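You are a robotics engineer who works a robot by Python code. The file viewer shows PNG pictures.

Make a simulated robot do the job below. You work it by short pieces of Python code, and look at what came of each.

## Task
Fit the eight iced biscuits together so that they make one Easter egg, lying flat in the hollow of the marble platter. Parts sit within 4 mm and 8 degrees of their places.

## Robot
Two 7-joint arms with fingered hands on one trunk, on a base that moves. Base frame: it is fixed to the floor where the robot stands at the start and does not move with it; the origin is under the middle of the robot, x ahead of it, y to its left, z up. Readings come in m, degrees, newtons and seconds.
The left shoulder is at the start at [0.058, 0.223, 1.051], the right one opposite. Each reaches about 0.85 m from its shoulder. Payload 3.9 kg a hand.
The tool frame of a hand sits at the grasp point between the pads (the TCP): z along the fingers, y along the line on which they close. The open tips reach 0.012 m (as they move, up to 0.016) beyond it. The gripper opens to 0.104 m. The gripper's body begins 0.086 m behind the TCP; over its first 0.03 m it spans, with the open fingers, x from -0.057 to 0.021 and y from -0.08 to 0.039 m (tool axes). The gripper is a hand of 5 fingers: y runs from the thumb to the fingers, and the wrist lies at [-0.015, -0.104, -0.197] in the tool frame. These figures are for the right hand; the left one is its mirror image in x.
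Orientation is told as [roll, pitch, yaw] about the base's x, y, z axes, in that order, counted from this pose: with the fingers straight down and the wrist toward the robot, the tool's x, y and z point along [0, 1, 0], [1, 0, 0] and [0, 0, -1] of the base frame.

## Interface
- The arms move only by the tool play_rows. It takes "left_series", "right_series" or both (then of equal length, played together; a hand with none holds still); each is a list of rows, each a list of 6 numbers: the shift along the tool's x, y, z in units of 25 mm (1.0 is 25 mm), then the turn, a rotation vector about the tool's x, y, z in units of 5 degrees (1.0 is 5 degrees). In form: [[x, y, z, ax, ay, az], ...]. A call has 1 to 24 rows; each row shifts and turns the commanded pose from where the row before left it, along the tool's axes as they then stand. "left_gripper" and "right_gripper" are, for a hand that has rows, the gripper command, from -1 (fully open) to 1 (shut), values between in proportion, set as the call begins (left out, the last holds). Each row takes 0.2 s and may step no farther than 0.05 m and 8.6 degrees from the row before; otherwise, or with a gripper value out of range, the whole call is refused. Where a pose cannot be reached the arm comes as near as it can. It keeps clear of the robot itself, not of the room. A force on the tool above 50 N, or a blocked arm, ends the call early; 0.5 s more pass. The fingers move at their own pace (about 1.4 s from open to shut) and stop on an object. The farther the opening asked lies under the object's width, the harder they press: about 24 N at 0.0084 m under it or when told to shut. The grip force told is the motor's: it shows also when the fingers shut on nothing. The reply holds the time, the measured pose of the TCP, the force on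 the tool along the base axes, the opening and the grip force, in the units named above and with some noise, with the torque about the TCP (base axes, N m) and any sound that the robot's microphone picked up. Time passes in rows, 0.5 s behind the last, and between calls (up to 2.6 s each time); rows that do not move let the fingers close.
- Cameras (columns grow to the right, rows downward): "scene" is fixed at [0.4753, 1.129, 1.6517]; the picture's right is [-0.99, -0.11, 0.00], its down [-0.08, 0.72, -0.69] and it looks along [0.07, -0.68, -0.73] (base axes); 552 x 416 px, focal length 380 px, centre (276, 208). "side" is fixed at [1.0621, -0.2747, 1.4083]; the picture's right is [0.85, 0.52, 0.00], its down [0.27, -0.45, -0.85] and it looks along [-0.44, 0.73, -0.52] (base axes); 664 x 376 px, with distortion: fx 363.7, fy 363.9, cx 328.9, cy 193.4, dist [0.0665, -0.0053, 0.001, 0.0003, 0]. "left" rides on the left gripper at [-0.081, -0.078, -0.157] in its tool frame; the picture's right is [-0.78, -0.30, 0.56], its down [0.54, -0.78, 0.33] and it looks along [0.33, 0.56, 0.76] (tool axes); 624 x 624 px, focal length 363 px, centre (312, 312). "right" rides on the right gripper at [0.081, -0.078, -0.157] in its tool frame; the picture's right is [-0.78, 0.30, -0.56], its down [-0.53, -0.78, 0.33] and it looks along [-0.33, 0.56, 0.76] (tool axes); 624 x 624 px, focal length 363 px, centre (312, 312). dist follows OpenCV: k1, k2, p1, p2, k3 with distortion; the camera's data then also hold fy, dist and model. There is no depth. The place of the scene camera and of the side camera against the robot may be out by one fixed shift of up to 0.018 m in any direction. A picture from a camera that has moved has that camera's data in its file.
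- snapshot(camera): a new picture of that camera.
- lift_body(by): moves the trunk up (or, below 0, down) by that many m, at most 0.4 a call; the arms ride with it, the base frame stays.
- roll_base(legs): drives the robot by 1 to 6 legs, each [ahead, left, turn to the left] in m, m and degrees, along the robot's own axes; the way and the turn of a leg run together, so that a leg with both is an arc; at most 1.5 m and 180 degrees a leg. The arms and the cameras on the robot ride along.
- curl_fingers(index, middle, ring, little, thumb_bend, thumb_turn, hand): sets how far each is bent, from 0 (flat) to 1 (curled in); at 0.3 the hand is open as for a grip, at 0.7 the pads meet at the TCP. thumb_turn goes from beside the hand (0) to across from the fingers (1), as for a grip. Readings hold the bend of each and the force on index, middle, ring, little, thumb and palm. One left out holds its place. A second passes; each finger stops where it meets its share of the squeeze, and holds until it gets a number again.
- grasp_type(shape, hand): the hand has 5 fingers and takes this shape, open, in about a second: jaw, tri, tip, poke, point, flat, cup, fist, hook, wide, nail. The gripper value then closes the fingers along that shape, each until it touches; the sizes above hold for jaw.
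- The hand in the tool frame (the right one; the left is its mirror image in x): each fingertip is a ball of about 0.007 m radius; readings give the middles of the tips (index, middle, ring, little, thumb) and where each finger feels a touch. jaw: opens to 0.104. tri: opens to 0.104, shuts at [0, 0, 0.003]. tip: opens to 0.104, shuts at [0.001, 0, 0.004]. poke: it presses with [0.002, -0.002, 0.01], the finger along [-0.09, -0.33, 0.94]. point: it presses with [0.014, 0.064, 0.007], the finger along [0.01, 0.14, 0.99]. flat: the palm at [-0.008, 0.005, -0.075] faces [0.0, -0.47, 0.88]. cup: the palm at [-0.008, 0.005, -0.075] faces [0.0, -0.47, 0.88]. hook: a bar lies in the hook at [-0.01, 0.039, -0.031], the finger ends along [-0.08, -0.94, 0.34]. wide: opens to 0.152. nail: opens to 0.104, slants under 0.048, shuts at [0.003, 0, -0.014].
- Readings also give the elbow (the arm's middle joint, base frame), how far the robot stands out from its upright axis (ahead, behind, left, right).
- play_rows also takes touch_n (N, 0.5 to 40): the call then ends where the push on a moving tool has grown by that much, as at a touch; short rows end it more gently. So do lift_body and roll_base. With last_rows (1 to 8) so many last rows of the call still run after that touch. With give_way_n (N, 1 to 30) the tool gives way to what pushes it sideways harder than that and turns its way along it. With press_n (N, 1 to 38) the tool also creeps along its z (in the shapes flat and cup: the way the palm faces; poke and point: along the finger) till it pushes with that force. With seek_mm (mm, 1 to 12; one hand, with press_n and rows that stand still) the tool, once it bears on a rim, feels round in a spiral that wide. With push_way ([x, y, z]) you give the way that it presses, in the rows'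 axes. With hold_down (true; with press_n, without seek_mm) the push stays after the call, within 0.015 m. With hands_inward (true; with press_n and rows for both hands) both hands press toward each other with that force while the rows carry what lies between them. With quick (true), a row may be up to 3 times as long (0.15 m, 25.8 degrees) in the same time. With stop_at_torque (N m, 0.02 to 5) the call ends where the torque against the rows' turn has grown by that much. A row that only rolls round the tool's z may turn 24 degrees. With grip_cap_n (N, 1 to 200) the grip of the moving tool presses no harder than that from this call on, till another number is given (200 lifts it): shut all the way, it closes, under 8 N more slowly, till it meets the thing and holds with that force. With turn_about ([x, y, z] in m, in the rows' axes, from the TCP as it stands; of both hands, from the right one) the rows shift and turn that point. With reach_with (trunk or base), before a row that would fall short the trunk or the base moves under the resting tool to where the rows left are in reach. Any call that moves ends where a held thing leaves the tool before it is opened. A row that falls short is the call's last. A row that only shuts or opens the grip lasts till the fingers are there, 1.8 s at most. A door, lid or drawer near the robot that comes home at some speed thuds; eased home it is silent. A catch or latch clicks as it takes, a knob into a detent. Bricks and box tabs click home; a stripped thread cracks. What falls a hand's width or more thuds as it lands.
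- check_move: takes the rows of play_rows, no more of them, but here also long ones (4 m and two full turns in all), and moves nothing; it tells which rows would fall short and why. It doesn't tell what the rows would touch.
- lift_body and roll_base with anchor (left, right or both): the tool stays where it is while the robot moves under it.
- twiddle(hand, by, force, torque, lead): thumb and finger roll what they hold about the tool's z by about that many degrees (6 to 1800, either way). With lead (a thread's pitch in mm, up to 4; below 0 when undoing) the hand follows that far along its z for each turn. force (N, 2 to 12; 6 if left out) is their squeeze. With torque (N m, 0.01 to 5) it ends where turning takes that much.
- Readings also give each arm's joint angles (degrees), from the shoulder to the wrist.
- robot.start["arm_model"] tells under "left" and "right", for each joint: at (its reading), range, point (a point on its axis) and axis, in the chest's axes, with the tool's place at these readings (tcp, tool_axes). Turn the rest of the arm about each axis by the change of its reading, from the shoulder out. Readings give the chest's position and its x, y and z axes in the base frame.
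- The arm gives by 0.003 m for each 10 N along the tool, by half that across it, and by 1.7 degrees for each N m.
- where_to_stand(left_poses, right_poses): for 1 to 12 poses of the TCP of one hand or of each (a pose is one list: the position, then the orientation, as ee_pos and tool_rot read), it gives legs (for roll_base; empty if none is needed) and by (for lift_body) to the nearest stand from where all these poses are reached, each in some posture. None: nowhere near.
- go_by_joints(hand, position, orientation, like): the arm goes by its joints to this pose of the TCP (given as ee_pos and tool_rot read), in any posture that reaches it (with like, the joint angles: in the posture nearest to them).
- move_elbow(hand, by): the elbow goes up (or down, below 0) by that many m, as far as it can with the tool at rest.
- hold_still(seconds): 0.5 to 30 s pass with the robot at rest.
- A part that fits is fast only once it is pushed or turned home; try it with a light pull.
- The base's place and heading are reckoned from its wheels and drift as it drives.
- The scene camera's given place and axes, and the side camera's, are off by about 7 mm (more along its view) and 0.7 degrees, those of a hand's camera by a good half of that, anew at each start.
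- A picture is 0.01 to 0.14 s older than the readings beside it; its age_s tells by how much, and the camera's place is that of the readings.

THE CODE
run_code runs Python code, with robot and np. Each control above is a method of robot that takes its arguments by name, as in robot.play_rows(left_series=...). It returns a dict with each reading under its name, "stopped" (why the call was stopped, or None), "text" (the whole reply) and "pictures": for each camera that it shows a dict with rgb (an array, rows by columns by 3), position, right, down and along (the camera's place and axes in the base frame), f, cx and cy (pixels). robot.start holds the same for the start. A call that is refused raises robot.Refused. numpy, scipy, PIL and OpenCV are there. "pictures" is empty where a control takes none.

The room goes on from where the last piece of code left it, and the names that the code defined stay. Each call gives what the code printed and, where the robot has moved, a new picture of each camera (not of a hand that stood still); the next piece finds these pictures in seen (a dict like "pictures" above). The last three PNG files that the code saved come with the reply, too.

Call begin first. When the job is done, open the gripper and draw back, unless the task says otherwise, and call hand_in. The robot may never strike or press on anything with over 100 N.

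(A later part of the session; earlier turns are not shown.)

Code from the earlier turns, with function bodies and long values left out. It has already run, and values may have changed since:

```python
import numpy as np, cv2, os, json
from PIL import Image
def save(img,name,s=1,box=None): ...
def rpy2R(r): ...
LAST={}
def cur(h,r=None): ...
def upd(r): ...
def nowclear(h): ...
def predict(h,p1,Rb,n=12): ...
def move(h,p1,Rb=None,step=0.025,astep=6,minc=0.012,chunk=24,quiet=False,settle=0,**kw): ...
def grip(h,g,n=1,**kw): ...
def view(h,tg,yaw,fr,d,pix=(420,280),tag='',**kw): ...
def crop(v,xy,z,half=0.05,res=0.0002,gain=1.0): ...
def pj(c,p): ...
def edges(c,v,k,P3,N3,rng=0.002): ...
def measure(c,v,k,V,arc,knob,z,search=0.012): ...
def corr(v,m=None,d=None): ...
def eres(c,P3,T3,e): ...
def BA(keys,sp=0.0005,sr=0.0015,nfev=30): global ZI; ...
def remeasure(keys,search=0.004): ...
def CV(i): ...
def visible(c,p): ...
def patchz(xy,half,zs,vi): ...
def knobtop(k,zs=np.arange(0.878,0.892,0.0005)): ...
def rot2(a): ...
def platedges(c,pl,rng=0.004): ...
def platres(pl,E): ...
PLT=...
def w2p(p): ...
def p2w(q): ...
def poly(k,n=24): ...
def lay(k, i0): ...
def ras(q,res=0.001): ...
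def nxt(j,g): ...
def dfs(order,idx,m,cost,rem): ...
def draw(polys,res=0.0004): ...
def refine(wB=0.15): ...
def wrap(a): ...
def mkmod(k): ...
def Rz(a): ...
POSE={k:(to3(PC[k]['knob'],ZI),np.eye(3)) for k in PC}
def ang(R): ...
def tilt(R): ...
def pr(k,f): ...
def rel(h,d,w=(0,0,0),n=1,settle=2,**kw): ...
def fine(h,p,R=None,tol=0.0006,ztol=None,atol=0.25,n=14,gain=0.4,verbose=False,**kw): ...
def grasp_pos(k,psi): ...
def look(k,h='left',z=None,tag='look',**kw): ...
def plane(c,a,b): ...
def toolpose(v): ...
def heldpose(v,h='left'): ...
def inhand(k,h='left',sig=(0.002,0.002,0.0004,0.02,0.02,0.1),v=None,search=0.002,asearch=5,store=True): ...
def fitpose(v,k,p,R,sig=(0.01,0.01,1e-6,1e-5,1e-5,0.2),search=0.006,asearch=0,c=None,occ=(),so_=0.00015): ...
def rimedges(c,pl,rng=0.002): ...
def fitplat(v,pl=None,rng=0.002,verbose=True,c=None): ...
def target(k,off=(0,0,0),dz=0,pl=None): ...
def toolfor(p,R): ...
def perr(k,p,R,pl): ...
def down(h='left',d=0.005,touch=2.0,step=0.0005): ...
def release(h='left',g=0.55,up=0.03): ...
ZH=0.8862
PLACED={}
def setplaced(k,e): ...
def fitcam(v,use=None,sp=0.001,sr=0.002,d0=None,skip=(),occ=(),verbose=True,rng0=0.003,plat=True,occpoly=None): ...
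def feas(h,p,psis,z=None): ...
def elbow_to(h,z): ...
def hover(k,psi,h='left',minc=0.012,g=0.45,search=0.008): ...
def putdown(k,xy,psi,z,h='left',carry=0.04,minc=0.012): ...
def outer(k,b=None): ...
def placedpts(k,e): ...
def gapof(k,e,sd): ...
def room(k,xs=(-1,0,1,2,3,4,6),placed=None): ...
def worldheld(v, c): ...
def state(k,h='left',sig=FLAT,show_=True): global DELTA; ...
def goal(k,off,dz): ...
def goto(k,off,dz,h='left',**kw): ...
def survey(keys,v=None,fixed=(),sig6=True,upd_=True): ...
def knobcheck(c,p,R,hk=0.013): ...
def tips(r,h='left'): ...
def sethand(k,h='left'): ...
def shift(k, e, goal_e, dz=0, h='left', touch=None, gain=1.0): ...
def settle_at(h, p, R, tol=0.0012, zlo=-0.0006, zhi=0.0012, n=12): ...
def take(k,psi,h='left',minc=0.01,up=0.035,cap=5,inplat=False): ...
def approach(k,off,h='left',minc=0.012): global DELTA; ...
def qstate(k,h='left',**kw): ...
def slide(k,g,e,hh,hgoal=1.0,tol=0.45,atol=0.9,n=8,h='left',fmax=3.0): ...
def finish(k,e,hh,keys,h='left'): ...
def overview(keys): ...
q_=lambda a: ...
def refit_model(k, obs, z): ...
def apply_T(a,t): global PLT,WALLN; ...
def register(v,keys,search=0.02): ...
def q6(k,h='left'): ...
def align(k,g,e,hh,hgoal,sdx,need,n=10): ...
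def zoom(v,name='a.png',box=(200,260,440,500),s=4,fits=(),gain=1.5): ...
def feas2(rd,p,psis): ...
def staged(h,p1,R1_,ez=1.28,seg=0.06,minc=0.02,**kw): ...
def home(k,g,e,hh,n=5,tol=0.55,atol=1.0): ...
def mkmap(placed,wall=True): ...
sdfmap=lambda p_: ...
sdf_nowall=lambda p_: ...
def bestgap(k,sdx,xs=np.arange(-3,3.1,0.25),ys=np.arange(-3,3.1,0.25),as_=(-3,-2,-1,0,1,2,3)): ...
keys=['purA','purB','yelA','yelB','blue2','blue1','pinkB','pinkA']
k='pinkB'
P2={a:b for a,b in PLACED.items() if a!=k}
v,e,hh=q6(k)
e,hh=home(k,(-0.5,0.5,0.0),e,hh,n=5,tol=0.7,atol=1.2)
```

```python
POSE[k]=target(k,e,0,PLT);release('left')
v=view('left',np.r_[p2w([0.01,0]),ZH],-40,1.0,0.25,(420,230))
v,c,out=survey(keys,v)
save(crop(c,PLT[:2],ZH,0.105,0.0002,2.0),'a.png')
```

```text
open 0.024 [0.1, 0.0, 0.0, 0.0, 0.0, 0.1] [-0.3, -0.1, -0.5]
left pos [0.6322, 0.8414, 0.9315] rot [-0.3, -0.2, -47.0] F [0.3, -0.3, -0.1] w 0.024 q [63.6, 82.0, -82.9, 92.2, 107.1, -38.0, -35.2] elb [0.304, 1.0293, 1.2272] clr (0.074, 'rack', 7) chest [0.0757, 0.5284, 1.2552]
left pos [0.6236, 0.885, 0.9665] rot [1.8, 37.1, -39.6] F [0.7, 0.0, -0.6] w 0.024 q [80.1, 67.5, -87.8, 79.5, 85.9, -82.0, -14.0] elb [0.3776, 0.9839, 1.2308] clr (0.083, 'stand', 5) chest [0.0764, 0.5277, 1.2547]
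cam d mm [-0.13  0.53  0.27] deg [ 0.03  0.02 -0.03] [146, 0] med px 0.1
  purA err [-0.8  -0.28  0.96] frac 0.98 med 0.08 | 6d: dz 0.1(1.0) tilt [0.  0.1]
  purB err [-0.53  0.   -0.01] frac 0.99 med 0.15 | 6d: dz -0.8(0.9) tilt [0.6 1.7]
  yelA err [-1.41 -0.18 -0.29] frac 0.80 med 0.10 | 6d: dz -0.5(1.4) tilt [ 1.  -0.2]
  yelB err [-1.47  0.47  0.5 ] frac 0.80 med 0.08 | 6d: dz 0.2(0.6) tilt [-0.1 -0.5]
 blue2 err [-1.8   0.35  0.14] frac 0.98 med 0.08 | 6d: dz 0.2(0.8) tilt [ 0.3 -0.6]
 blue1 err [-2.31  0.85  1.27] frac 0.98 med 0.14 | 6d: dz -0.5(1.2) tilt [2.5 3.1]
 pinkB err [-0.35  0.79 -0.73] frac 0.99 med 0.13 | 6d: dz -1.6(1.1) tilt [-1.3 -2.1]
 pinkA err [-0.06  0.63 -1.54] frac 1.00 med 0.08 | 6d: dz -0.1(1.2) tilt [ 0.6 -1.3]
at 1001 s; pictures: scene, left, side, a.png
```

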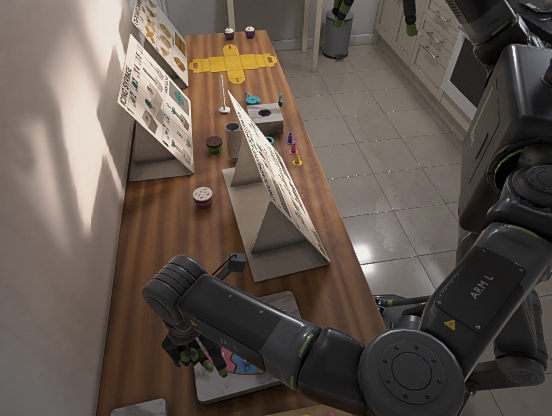

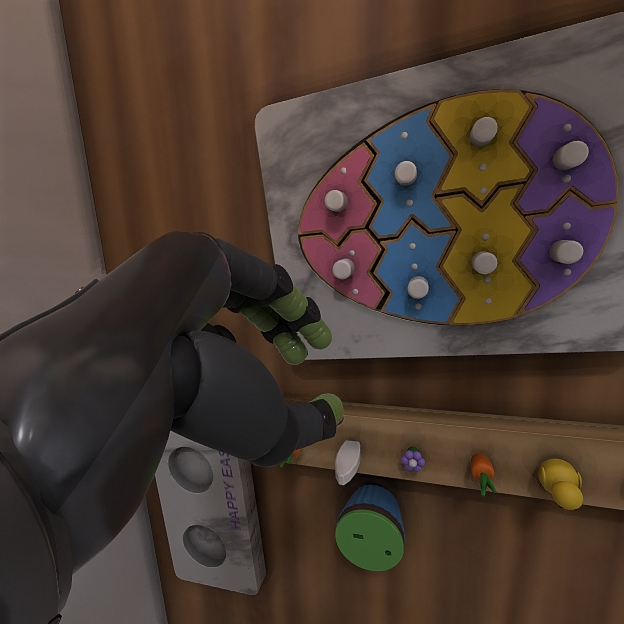

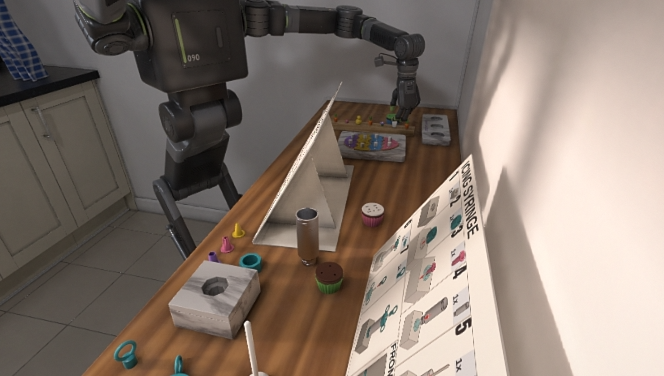

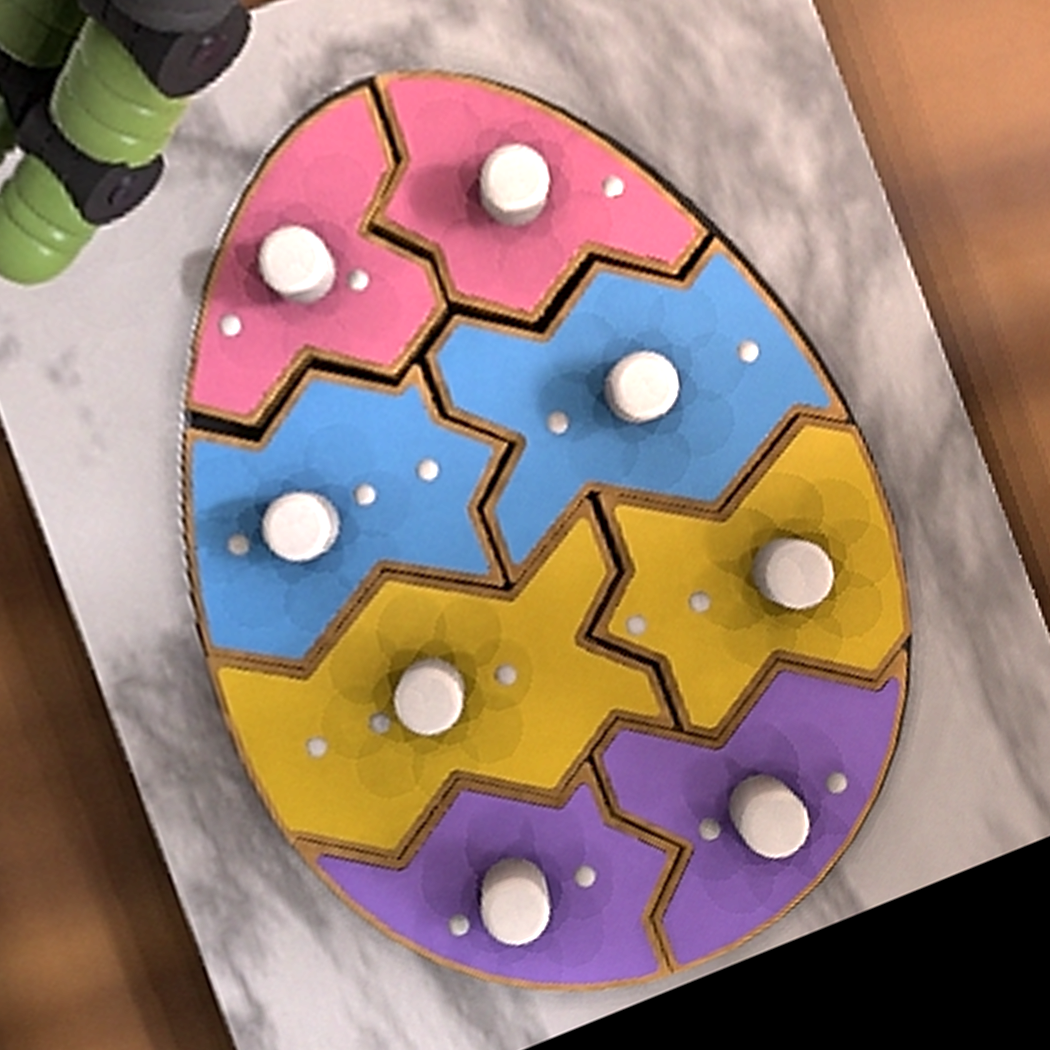

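```python
r=robot.hold_still(seconds=0.5);upd(r)
tp,tR=cur('left')
for kk in r:
    if 'left' in kk and 'tip' in kk: print(kk,r[kk])
print(tp)
k='blue1'
r=move('left',[0.585,0.842,0.955],[0,0,-42],chunk=6)
v,f=hover(k,-42,search=0.003)
for kk in r:
    if 'left' in kk and 'tip' in kk: print(kk,LAST[kk],cur('left')[0])
```

```text
left_fingertips [[-0.0092, 0.0173, 0.0034], [0.0083, 0.0186, 0.0031], [0.025, -0.0065, -0.0555], [0.0369, -0.0078, -0.0617], [0.0016, -0.0205, 0.003]]
[0.6235 0.8851 0.9664]
left pos [0.5849, 0.8433, 0.9546] rot [0.1, 0.3, -42.0] F [-0.5, -0.1, 0.0] w 0.024 q [68.1, 91.5, -87.1, 106.5, 96.8, -36.1, -19.4] elb [0.2599, 1.046, 1.2518] clr (0.074, 'rack', 7) chest [0.0728, 0.5287, 1.2548]
left pos [0.58, 0.8394, 0.9566] rot [0.1, -0.4, -41.6] F [-0.6, -0.3, -0.7] w 0.0289 q [67.7, 92.3, -87.3, 107.7, 96.1, -34.7, -18.3] elb [0.2531, 1.0509, 1.2555] clr (0.074, 'rack', 7) chest [0.0731, 0.5286, 1.2548]
blue1 p(mm) [583.4 840.  886.2] ang 100.12 tilt [-0.  0.] n 153 (0.81) med 0.22 sd [0.09 0.06 0.   0.   0.   0.17]
left_fingertips [[-0.009, 0.0209, 0.0042], [0.0088, 0.0217, 0.0039], [0.025, -0.0065, -0.0555], [0.0369, -0.0078, -0.0617], [-0.0003, -0.022, 0.0023]] [0.5841 0.8436 0.9292]
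at 1007 s; pictures: scene, left, side
```

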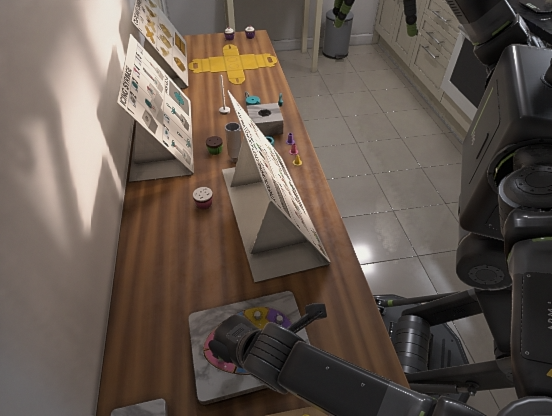

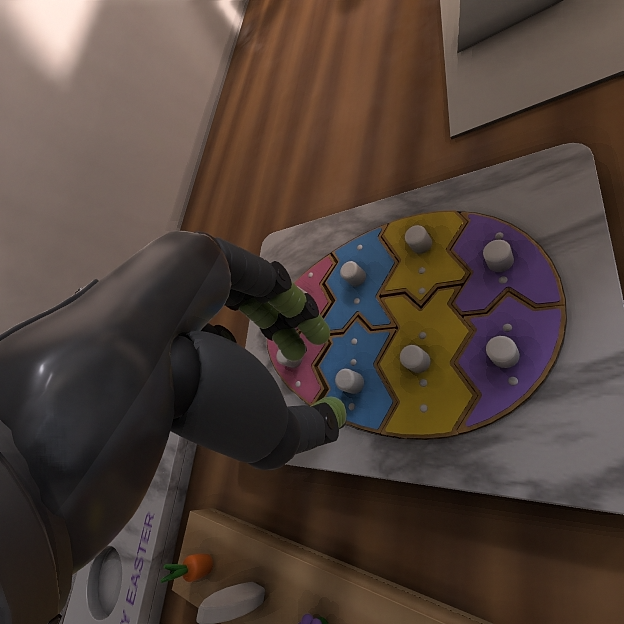

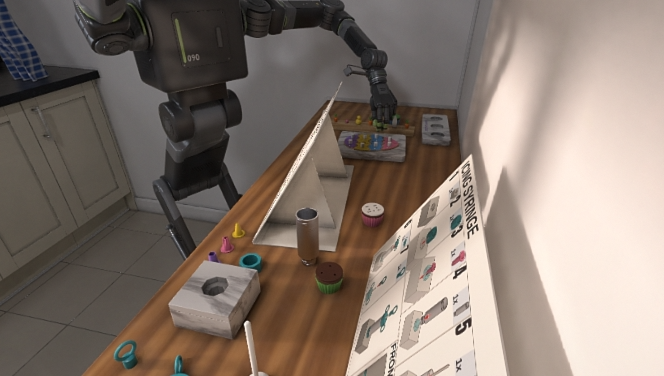

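```python
P2={a:b for a,b in PLACED.items() if a!=k};sdn=sdf_nowall(P2); sd=sdfmap(P2)
take(k,-42,up=0,inplat=True)
v,e,hh=q6(k)
e,hh=home(k,(-0.8,0.3,0.0),e,hh,n=5,tol=0.65,atol=1.2)
```

```text
at knob (array([0.6, 0.2, 0.1]), 7)
grip 0.0054 ([[-9.8, 9.1, 4.4], [7.2, 7.8, 3.8], [0.2, -12.1, 2.8]], [2.6, 2.6, 4.1]) [0.2, -0.4, 0.7]
cam d mm [ 1.17  0.04 -0.25] deg [-0.03 -0.04  0.06] [127, 0, ('purA', 170), ('purB', 174), ('yelA', 112), ('yelB', 122), ('blue2', 154), ('pinkB', 17), ('pinkA', 61)] med px 0.15
blue1 p(mm) [583.   841.01 886.17] ang 99.69 tilt [-0.  0.] n 104 (0.55) med 0.13 sd [0.16 0.07 0.19 0.   0.   0.16]
in tool [-0.05  0.72 13.08]
  ERR [-2.1   1.37  0.5 ] h -0.2 tilt [-0.6  0.6] gapN 0.19 gapW -0.40 F [-0.5, -0.9, 0.8]
  ERR [-0.62  1.01  0.56] h 0.8 tilt [-0.4  0.4] gapN -0.22 gapW -0.66 F [-0.6, -0.2, 0.0]
  ERR [-1.03  1.03 -0.08] h 0.4 tilt [-0.8  1.1] gapN 0.48 gapW -0.31 F [0.4, -1.1, 0.9]
  ERR [-0.59  0.02 -0.06] h 1.0 tilt [-1.1  0.5] gapN -0.26 gapW 0.40 F [-0.2, -0.2, 0.4]
at 1024 s; pictures: scene, left, side
```

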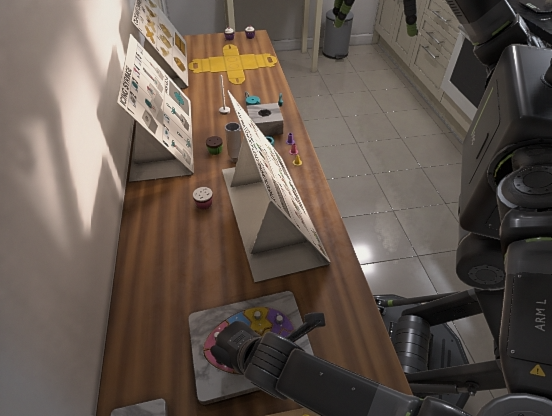

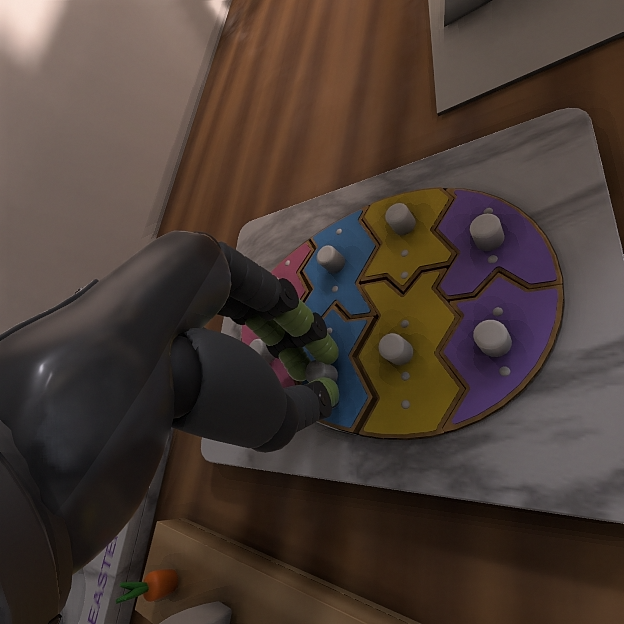

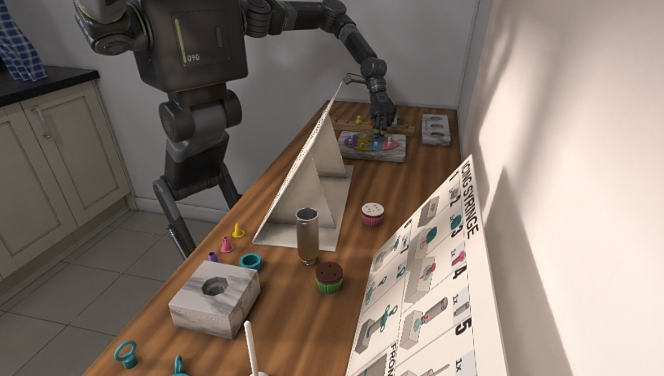

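```python
down('left',d=0.0008,touch=1.5,step=0.0004)
v,e,hh=q6(k)
POSE[k]=target(k,e,0,PLT);release('left')
v=view('left',np.r_[p2w([0.01,0]),ZH],-40,1.0,0.25,(420,230))
v,c,out=survey(keys,v)
save(crop(c,PLT[:2],ZH,0.105,0.0002,2.0),'a.png')
```

```text
down: None [0.5826, 0.8402, 0.9016] [-1.0, -0.2, -0.1]
  ERR [-0.68  0.17  0.05] h 0.9 tilt [-0.4  0.2] gapN -0.13 gapW 0.28 F [-1.1, -0.3, -0.3]
open 0.0228 [0.1, 0.1, 0.1, 0.1, 0.0, 0.0] [-0.1, -0.2, 0.3]
left pos [0.5842, 0.841, 0.9312] rot [-0.1, -0.2, -42.7] F [0.5, -0.4, 0.2] w 0.0228 q [64.3, 90.0, -87.4, 104.6, 98.4, -31.9, -22.6] elb [0.2665, 1.0447, 1.247] clr (0.063, 'rack', 7) chest [0.0739, 0.5281, 1.2542]
left pos [0.6223, 0.8872, 0.9657] rot [1.4, 37.4, -39.7] F [0.6, 1.1, -0.6] w 0.0228 q [76.5, 67.1, -84.0, 78.6, 84.9, -82.6, -14.6] elb [0.3785, 0.9815, 1.2296] clr (0.08, 'stand', 5) chest [0.0757, 0.5276, 1.2596]
cam d mm [-1.69  0.54  0.57] deg [ 0.04  0.1  -0.  ] [145, 0] med px 0.09
  purA err [-0.73 -0.31  1.01] frac 0.98 med 0.08 | 6d: dz -0.0(1.0) tilt [0. 0.]
  purB err [-0.44 -0.11  0.02] frac 0.99 med 0.17 | 6d: dz -1.0(0.9) tilt [0.6 1.7]
  yelA err [-1.32 -0.18 -0.28] frac 0.79 med 0.12 | 6d: dz -0.5(1.3) tilt [ 1.3 -0.3]
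  yelB err [-1.37  0.46  0.58] frac 0.77 med 0.07 | 6d: dz 0.1(0.6) tilt [ 0.1 -0.4]
 blue2 err [-1.67  0.34  0.08] frac 0.98 med 0.08 | 6d: dz 0.0(0.8) tilt [ 0.3 -0.3]
 blue1 err [-1.41  0.25 -0.9 ] frac 0.97 med 0.17 | 6d: dz -0.6(1.2) tilt [3.  3.1]
 pinkB err [-0.26  0.72 -0.73] frac 1.00 med 0.15 | 6d: dz -1.8(1.1) tilt [-1.3 -2.5]
 pinkA err [ 0.05  0.6  -1.56] frac 0.99 med 0.09 | 6d: dz 0.0(1.2) tilt [ 0.9 -1.4]
at 1032 s; pictures: scene, left, side, a.png
```

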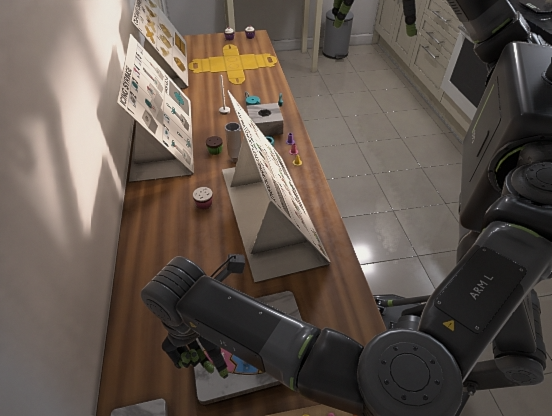

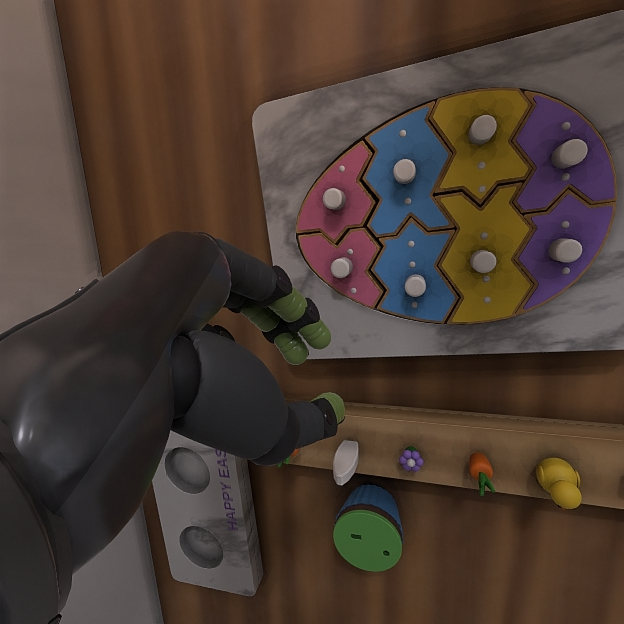

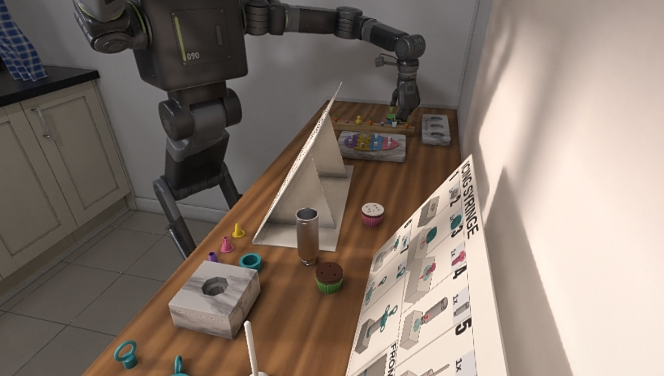

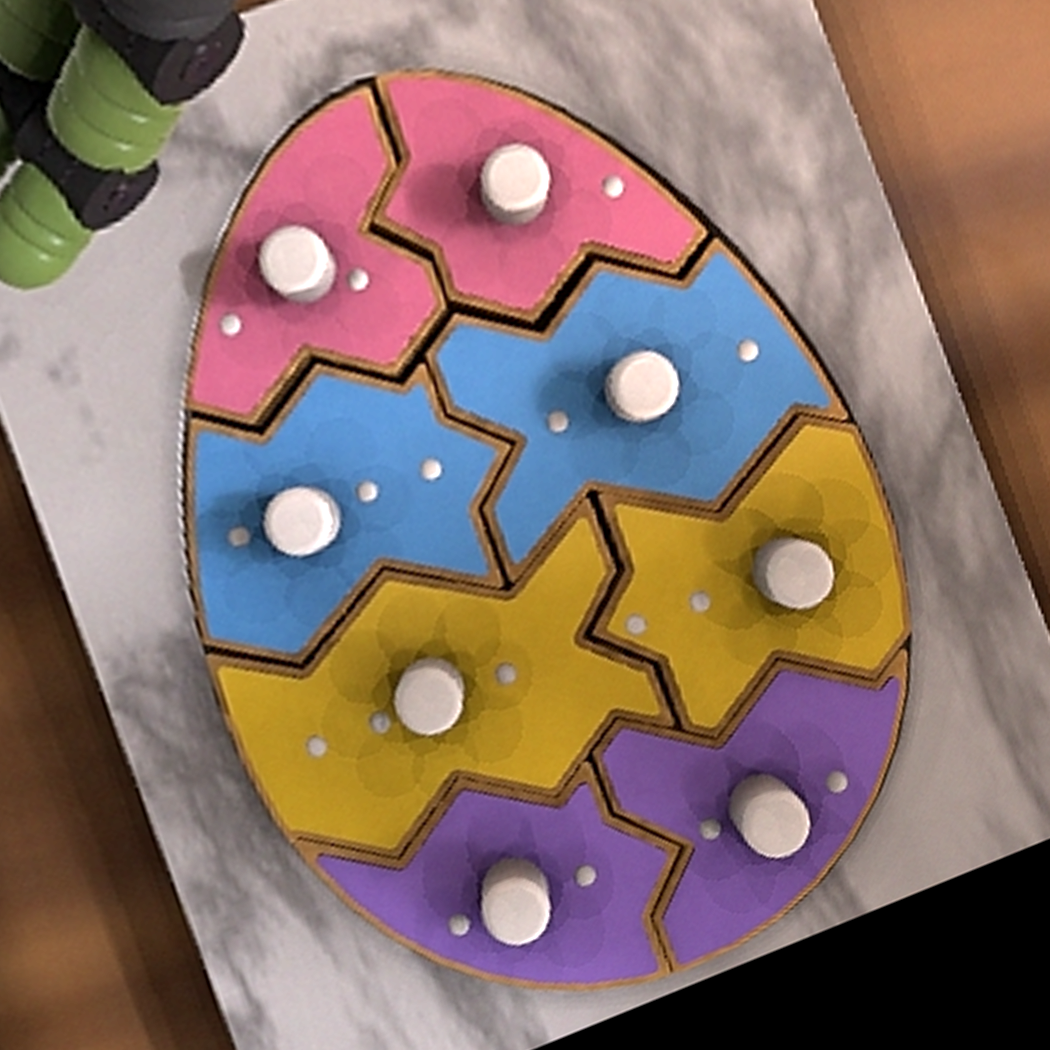

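```python
out1=dict(out);v1=v;c1=c
r=move('left',[0.585,0.835,0.975],[0,22,-38],settle=2,quiet=True)
r=move('left',[0.70,0.80,0.95],[0,0,-40],settle=3,chunk=8)
v,c,out=survey(keys)
print('cam1',np.round(c1['position'],3),'cam2',np.round(c['position'],3))
for kk in out: print(kk,np.round(out[kk]-out1[kk],2))
zoom(v,box=(300,240,624,624),s=3,gain=1.9)
```

```text
left pos [0.7006, 0.8013, 0.9505] rot [-0.1, -0.2, -39.9] F [0.0, 0.1, 0.1] w 0.0228 q [68.1, 70.6, -80.9, 83.3, 95.9, -41.6, -19.1] elb [0.3574, 0.9965, 1.2162] clr (0.1, 'wall', 5) chest [0.0752, 0.5276, 1.2595]
cam d mm [0.16 0.07 0.09] deg [-0.02 -0.01  0.06] [87, 0] med px 0.11
purA not seen
purB not seen
  yelA err [-1.56 -0.13 -0.23] frac 0.36 med 0.08 | 6d: dz -0.9(1.8) tilt [-0.3 -1. ]
yelB not seen
 blue2 err [-1.89  0.43  0.07] frac 0.99 med 0.10 | 6d: dz 0.3(0.5) tilt [ 0.3 -0.3]
 blue1 err [-1.58  0.46 -0.95] frac 0.70 med 0.17 | 6d: dz 0.3(0.9) tilt [2.4 2.4]
 pinkB err [-0.39  0.85 -0.69] frac 1.00 med 0.14 | 6d: dz -1.1(0.8) tilt [-1.  -1.3]
 pinkA err [-0.09  0.71 -1.54] frac 1.00 med 0.09 | 6d: dz 0.2(1.0) tilt [ 0.7 -0.9]
cam1 [0.593 0.804 1.136] cam2 [0.589 0.793 1.105]
yelA [-0.24  0.06  0.04]
blue2 [-0.22  0.09 -0.01]
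blue1 [-0.17  0.21 -0.05]
pinkB [-0.13  0.13  0.04]
pinkA [-0.14  0.11  0.02]
at 1036 s; pictures: scene, left, side, a.png
```

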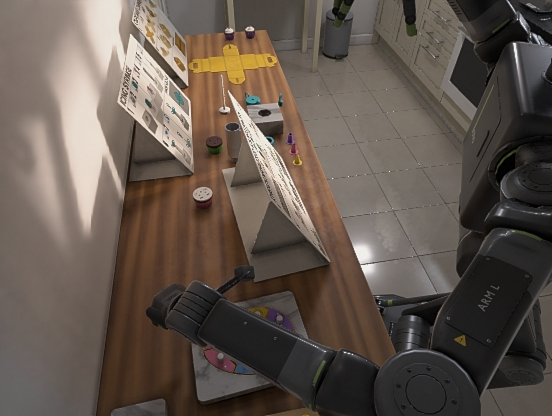

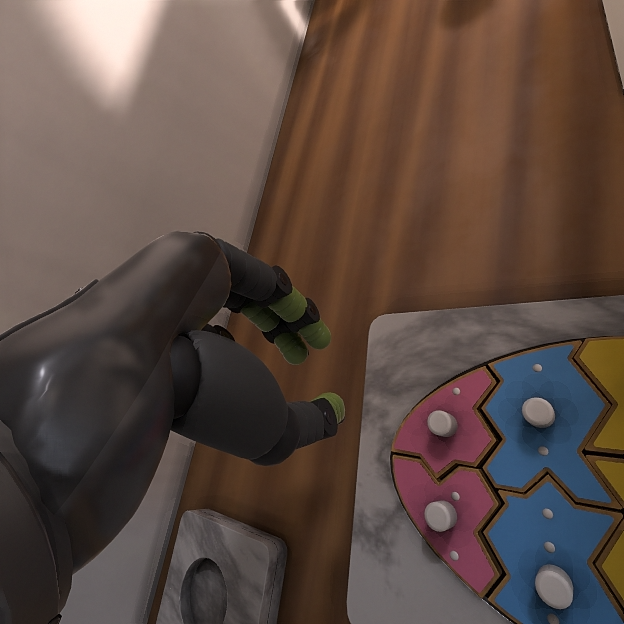

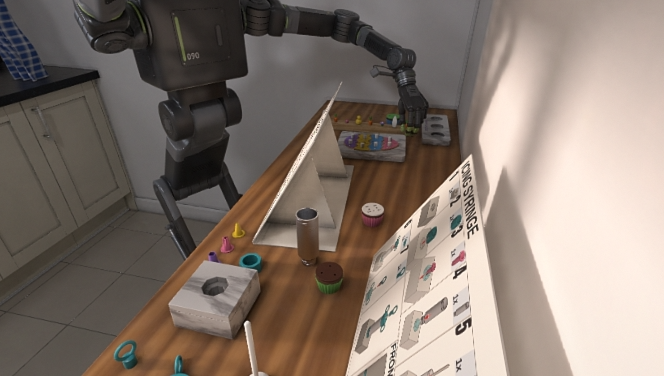

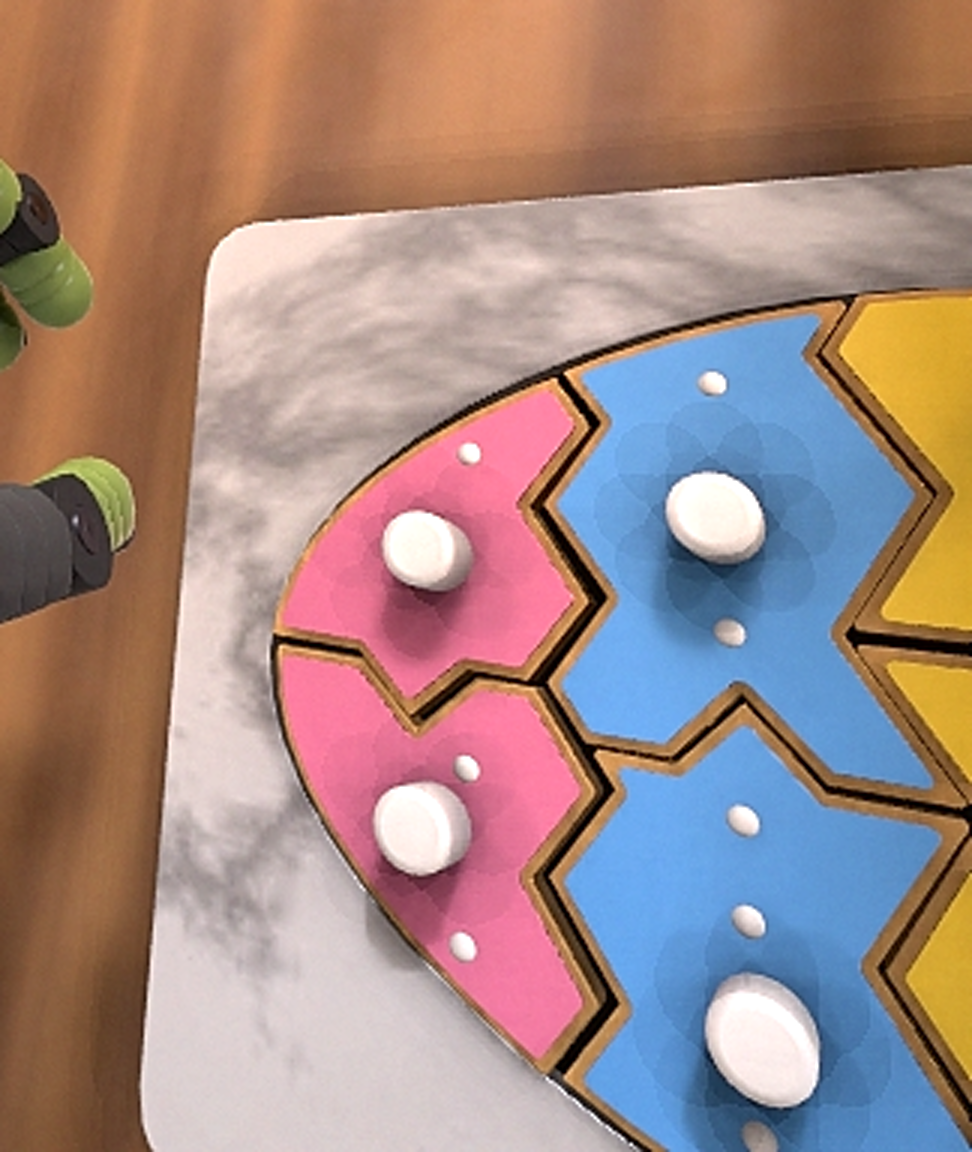

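```python
r=move('left',[0.60,0.86,0.97],[0,0,-40],chunk=8,quiet=True)
r=move('left',[0.555,0.885,0.965],[0,-4,-36],settle=3,chunk=8)
v,c,out=survey(keys,upd_=False)
print('cam1',np.round(c1['position'],3),'cam2',np.round(c['position'],3))
for kk in out:
    p=POSE[kk][0]
    s1=(p[:2]-c1['position'][:2])/(c1['position'][2]-ZH);s2=(p[:2]-np.array(c['position'][:2]))/(c['position'][2]-ZH)
    ds=rot2(PLT[2]).T@(s2-s1);de=(out[kk]-out1[kk])[:2]
    print(kk,np.round(out[kk]-out1[kk],2),'baseline',np.round(ds,2),'stereo dz mm %.2f'%(de@ds/(ds@ds)))
zoom(v,box=(260,120,600,420),s=3,gain=1.9)
```

```text
left pos [0.5569, 0.8854, 0.9632] rot [-0.1, -4.1, -35.9] F [-0.2, 0.2, 0.1] w 0.0228 q [64.8, 101.8, -88.4, 110.4, 104.1, -27.0, -25.0] elb [0.2064, 1.0567, 1.2776] clr (0.049, 'rack', 7) chest [0.0745, 0.5282, 1.2557]
cam d mm [ 1.18 -0.94 -0.08] deg [-0.06 -0.05  0.03] [125, 0] med px 0.18
  purA err [-0.69  0.15  1.06] frac 0.99 med 0.10 | 6d: dz 0.4(1.3) tilt [ 0.2 -0. ]
  purB err [-0.21  0.09  0.06] frac 0.93 med 0.13 | 6d: dz 0.3(1.1) tilt [-0.3 -0.4]
  yelA err [-1.11  0.14 -0.19] frac 0.75 med 0.08 | 6d: dz 0.4(1.4) tilt [ 0.2 -0.2]
  yelB err [-1.26  0.88  0.67] frac 0.82 med 0.11 | 6d: dz -0.4(0.9) tilt [-0.2  0.4]
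 blue2 err [-1.41  0.57  0.21] frac 0.72 med 0.10 | 6d: dz 0.7(1.0) tilt [-0.4 -0.1]
 blue1 err [-1.21  0.55 -1.29] frac 0.74 med 0.19 | 6d: dz -2.2(1.4) tilt [-1.6  1.1]
 pinkB err [-0.05  1.14 -0.58] frac 0.60 med 0.12 | 6d: dz -0.9(1.4) tilt [-0.6 -0.1]
 pinkA err [ 0.36  1.   -1.47] frac 0.69 med 0.11 | 6d: dz 0.7(1.3) tilt [0.6 0.5]
cam1 [0.593 0.804 1.136] cam2 [0.435 0.875 1.114]
purA [0.05 0.46 0.05] baseline [ 0.51 -0.52] stereo dz mm -0.41
purB [0.23 0.2  0.04] baseline [ 0.51 -0.54] stereo dz mm 0.01
yelA [0.21 0.32 0.09] baseline [ 0.52 -0.55] stereo dz mm -0.11
yelB [0.11 0.42 0.09] baseline [ 0.53 -0.52] stereo dz mm -0.29
blue2 [0.26 0.23 0.12] baseline [ 0.54 -0.55] stereo dz mm 0.02
blue1 [ 0.2   0.29 -0.39] baseline [ 0.54 -0.52] stereo dz mm -0.07
pinkB [0.21 0.41 0.15] baseline [ 0.56 -0.53] stereo dz mm -0.17
pinkA [0.31 0.4  0.1 ] baseline [ 0.56 -0.54] stereo dz mm -0.08
at 1039 s; pictures: scene, left, side, a.png
```

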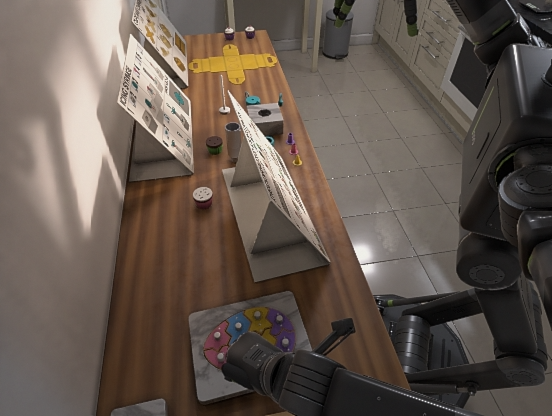

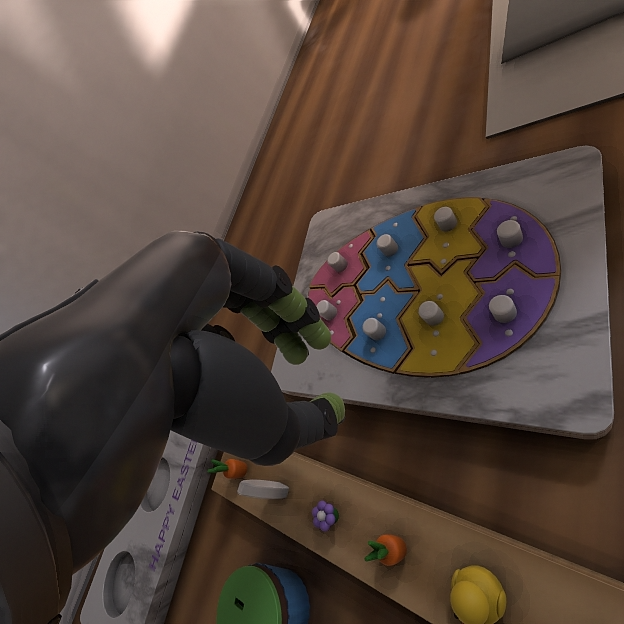

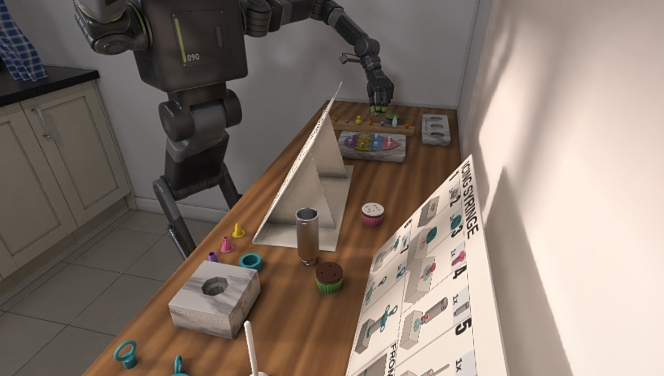

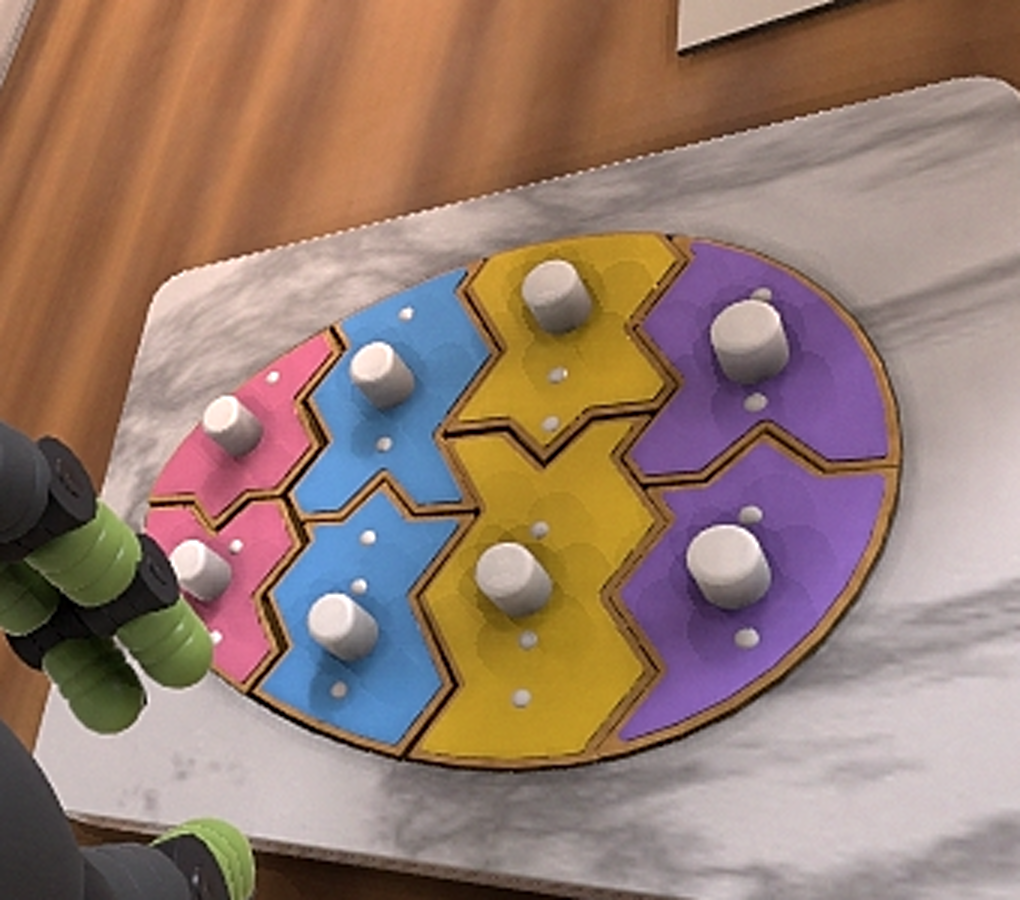

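```python
for p in ([0.56,0.885,1.06],[0.53,0.90,1.12]):
    print(predict('left',np.array(p),rpy2R([0,0,-36])))
r=move('left',[0.56,0.885,1.06],[0,0,-36],chunk=8)
r=move('left',[0.53,0.90,1.12],[0,0,-36],chunk=8)
r=grip('left',-1,n=8);print(r['left_width'],nowclear('left'),r['right_ee_pos'],r['right_width'])
ims=[]
for cam in ('scene','side'):
    a=robot.start['pictures'][cam]['rgb'];b=robot.snapshot(camera=cam)['pictures'][cam]['rgb']
    im=np.hstack([a,b]);Image.fromarray(cv2.resize(im,None,fx=1.5,fy=1.5,interpolation=cv2.INTER_CUBIC)).save(cam+'_cmp.png')
```

```text
(True, (0.054, 'rack', 7), array([ 70., 103., -73., 112., 103., -50., -16.]))
(True, (0.059, 'rack', 7), array([ 73., 109., -66., 114., 109., -59., -18.]))
left pos [0.5577, 0.8852, 1.0606] rot [-0.2, -0.4, -35.8] F [0.1, -0.1, -1.0] w 0.0228 q [68.8, 103.7, -72.5, 112.0, 103.5, -48.9, -16.8] elb [0.1978, 1.0557, 1.2846] clr (0.099, 'lwall', 15) chest [0.0743, 0.5281, 1.2557]
left pos [0.5328, 0.8995, 1.1213] rot [0.1, 0.2, -36.3] F [-0.1, 0.8, -0.3] w 0.0228 q [77.9, 107.6, -70.2, 113.3, 107.1, -60.7, -17.6] elb [0.1706, 1.0609, 1.2879] clr (0.09, 'lwall', 15) chest [0.0735, 0.528, 1.2619]
0.0946 (0.09, 'lwall', 15) [0.4003, 0.4794, 1.3929] 0.1037
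at 1049 s; pictures: scene, left, side, scene_cmp.png, side_cmp.png
```

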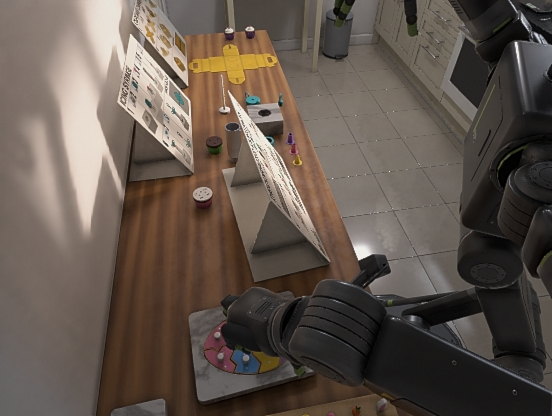

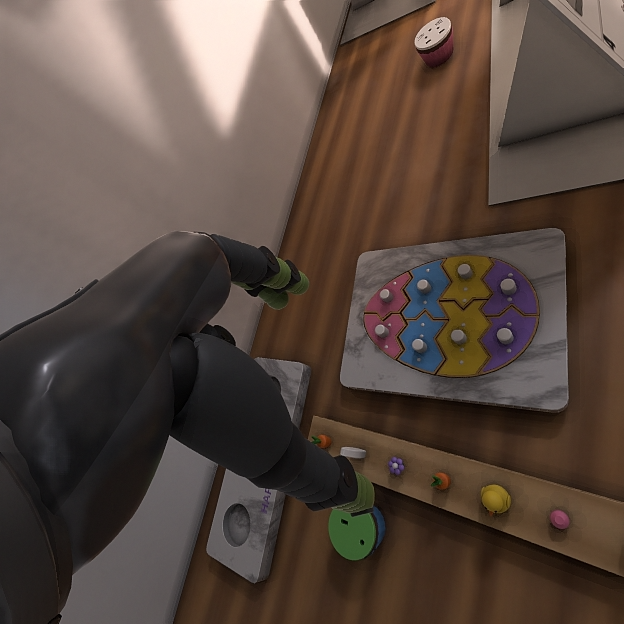

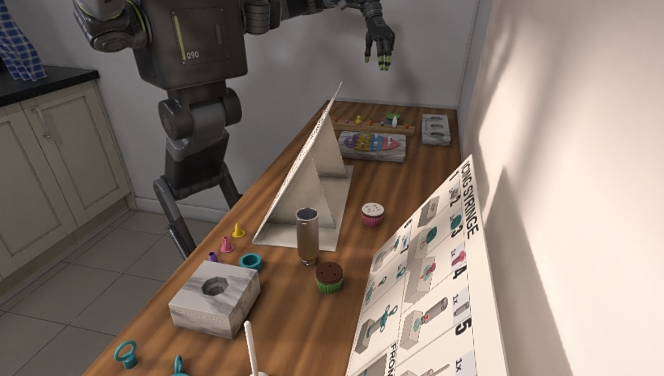

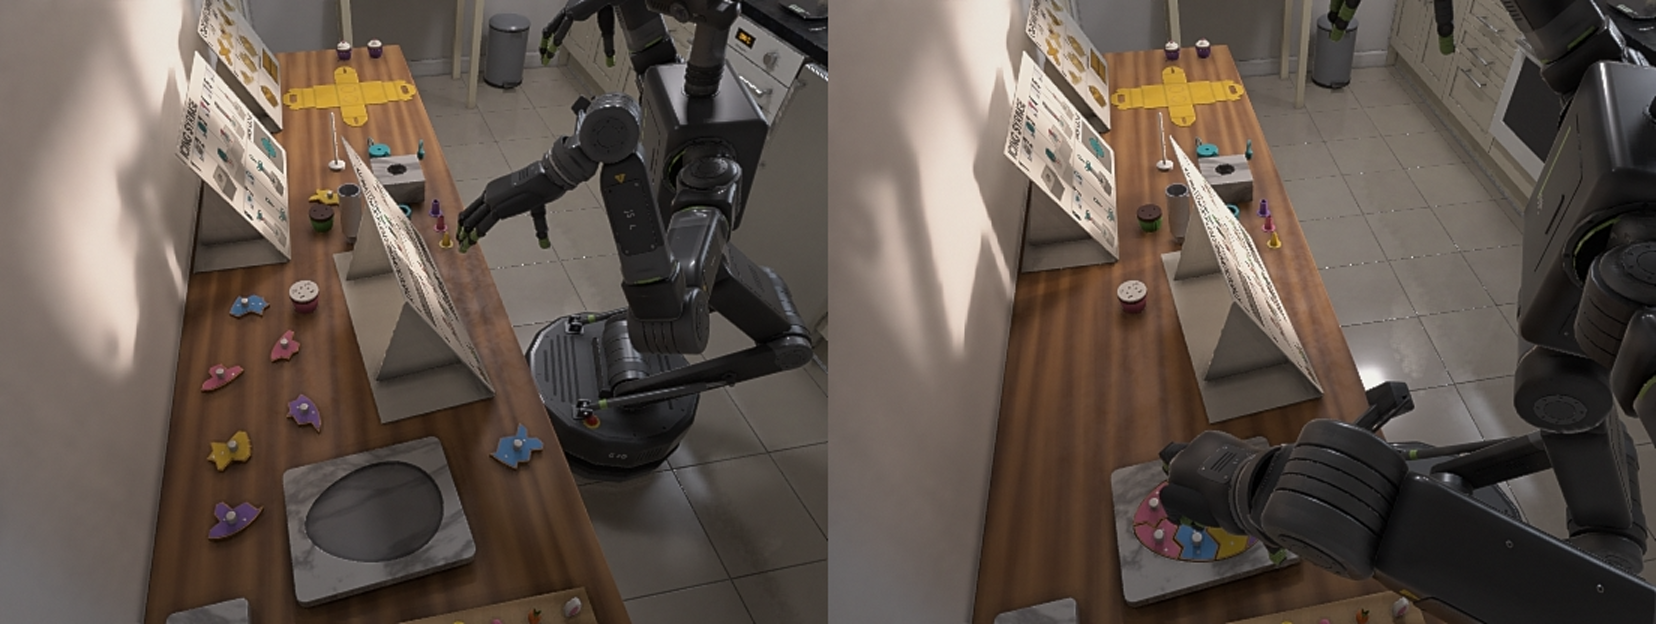

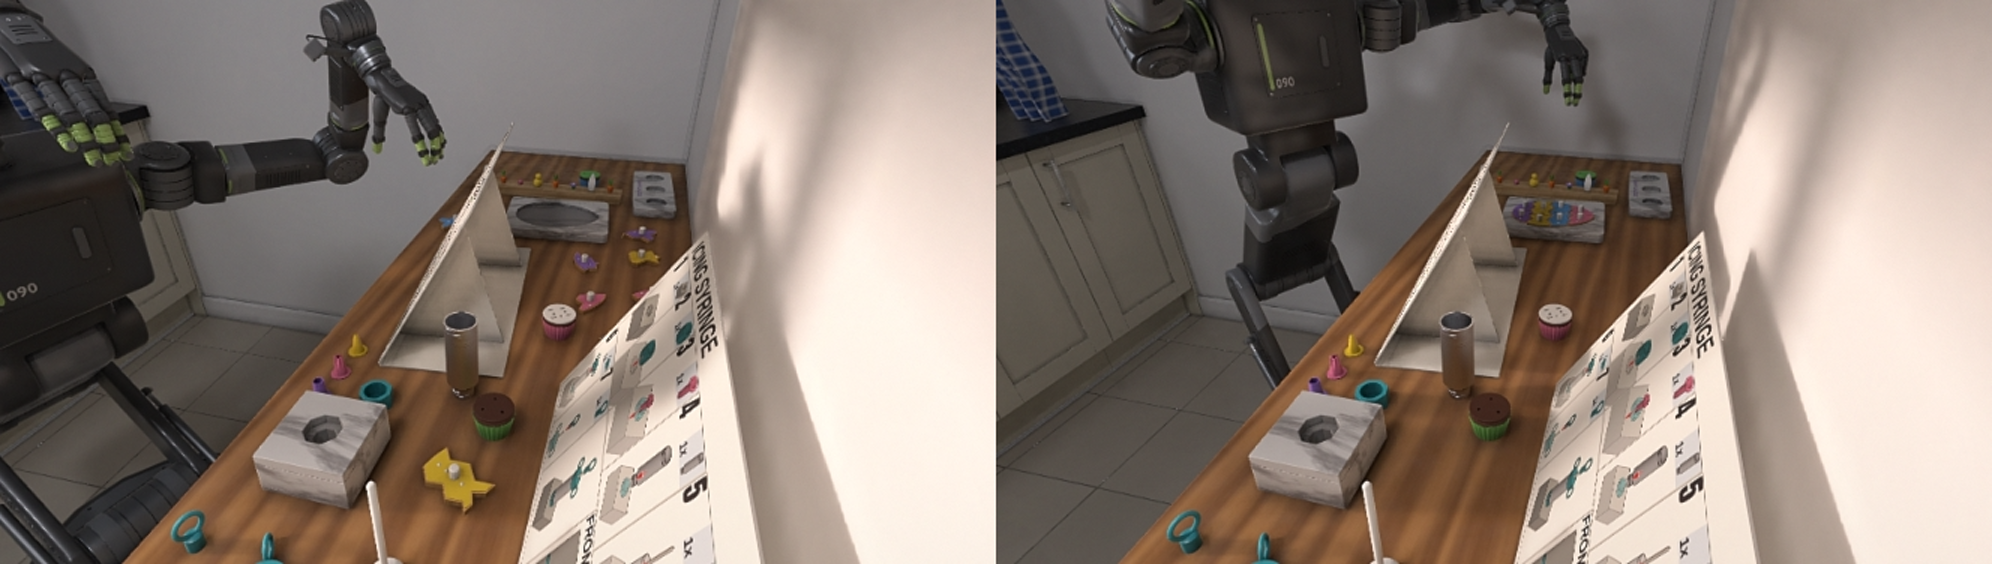

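```python
r=robot.hold_still(seconds=3);upd(r);print(r['left_ft_force'],r['right_ft_force'],r['left_width'])
v,c,out=survey(keys,upd_=False)
save(crop(c,PLT[:2],ZH,0.12,0.0003,2.0),'a.png')
```

```text
[0.6, 0.1, -0.5] [-0.6, -1.0, -0.4] 0.0946
cam d mm [-0.39 -0.22 -0.23] deg [-0.02  0.06 -0.01] [97, 0] med px 0.16
  purA err [-0.97 -0.44  1.11] frac 0.88 med 0.15 | 6d: dz 0.6(2.3) tilt [0.1 0.5]
  purB err [-0.47 -0.44  0.08] frac 0.64 med 0.12 | 6d: dz 0.7(2.1) tilt [0.9 1.1]
  yelA err [-1.43 -0.2  -0.3 ] frac 0.79 med 0.10 | 6d: dz 1.4(2.1) tilt [ 0.2 -0.1]
  yelB err [-1.52  0.49  0.62] frac 0.61 med 0.11 | 6d: dz 1.3(1.8) tilt [-0.4  0.3]
 blue2 err [-1.74  0.12  0.02] frac 0.46 med 0.12 | 6d: dz 0.9(2.3) tilt [-1.2 -0.1]
 blue1 err [-1.26  0.38 -1.08] frac 0.43 med 0.13 | 6d: dz -0.7(2.3) tilt [-2.2  1.7]
 pinkB err [-0.01  0.73 -0.68] frac 0.85 med 0.09 | 6d: dz 0.4(2.2) tilt [ 0.2 -0.9]
 pinkA err [ 0.27  0.49 -1.14] frac 0.74 med 0.13 | 6d: dz 2.0(2.1) tilt [1.  0.5]
at 1055 s; pictures: scene, side, a.png
```

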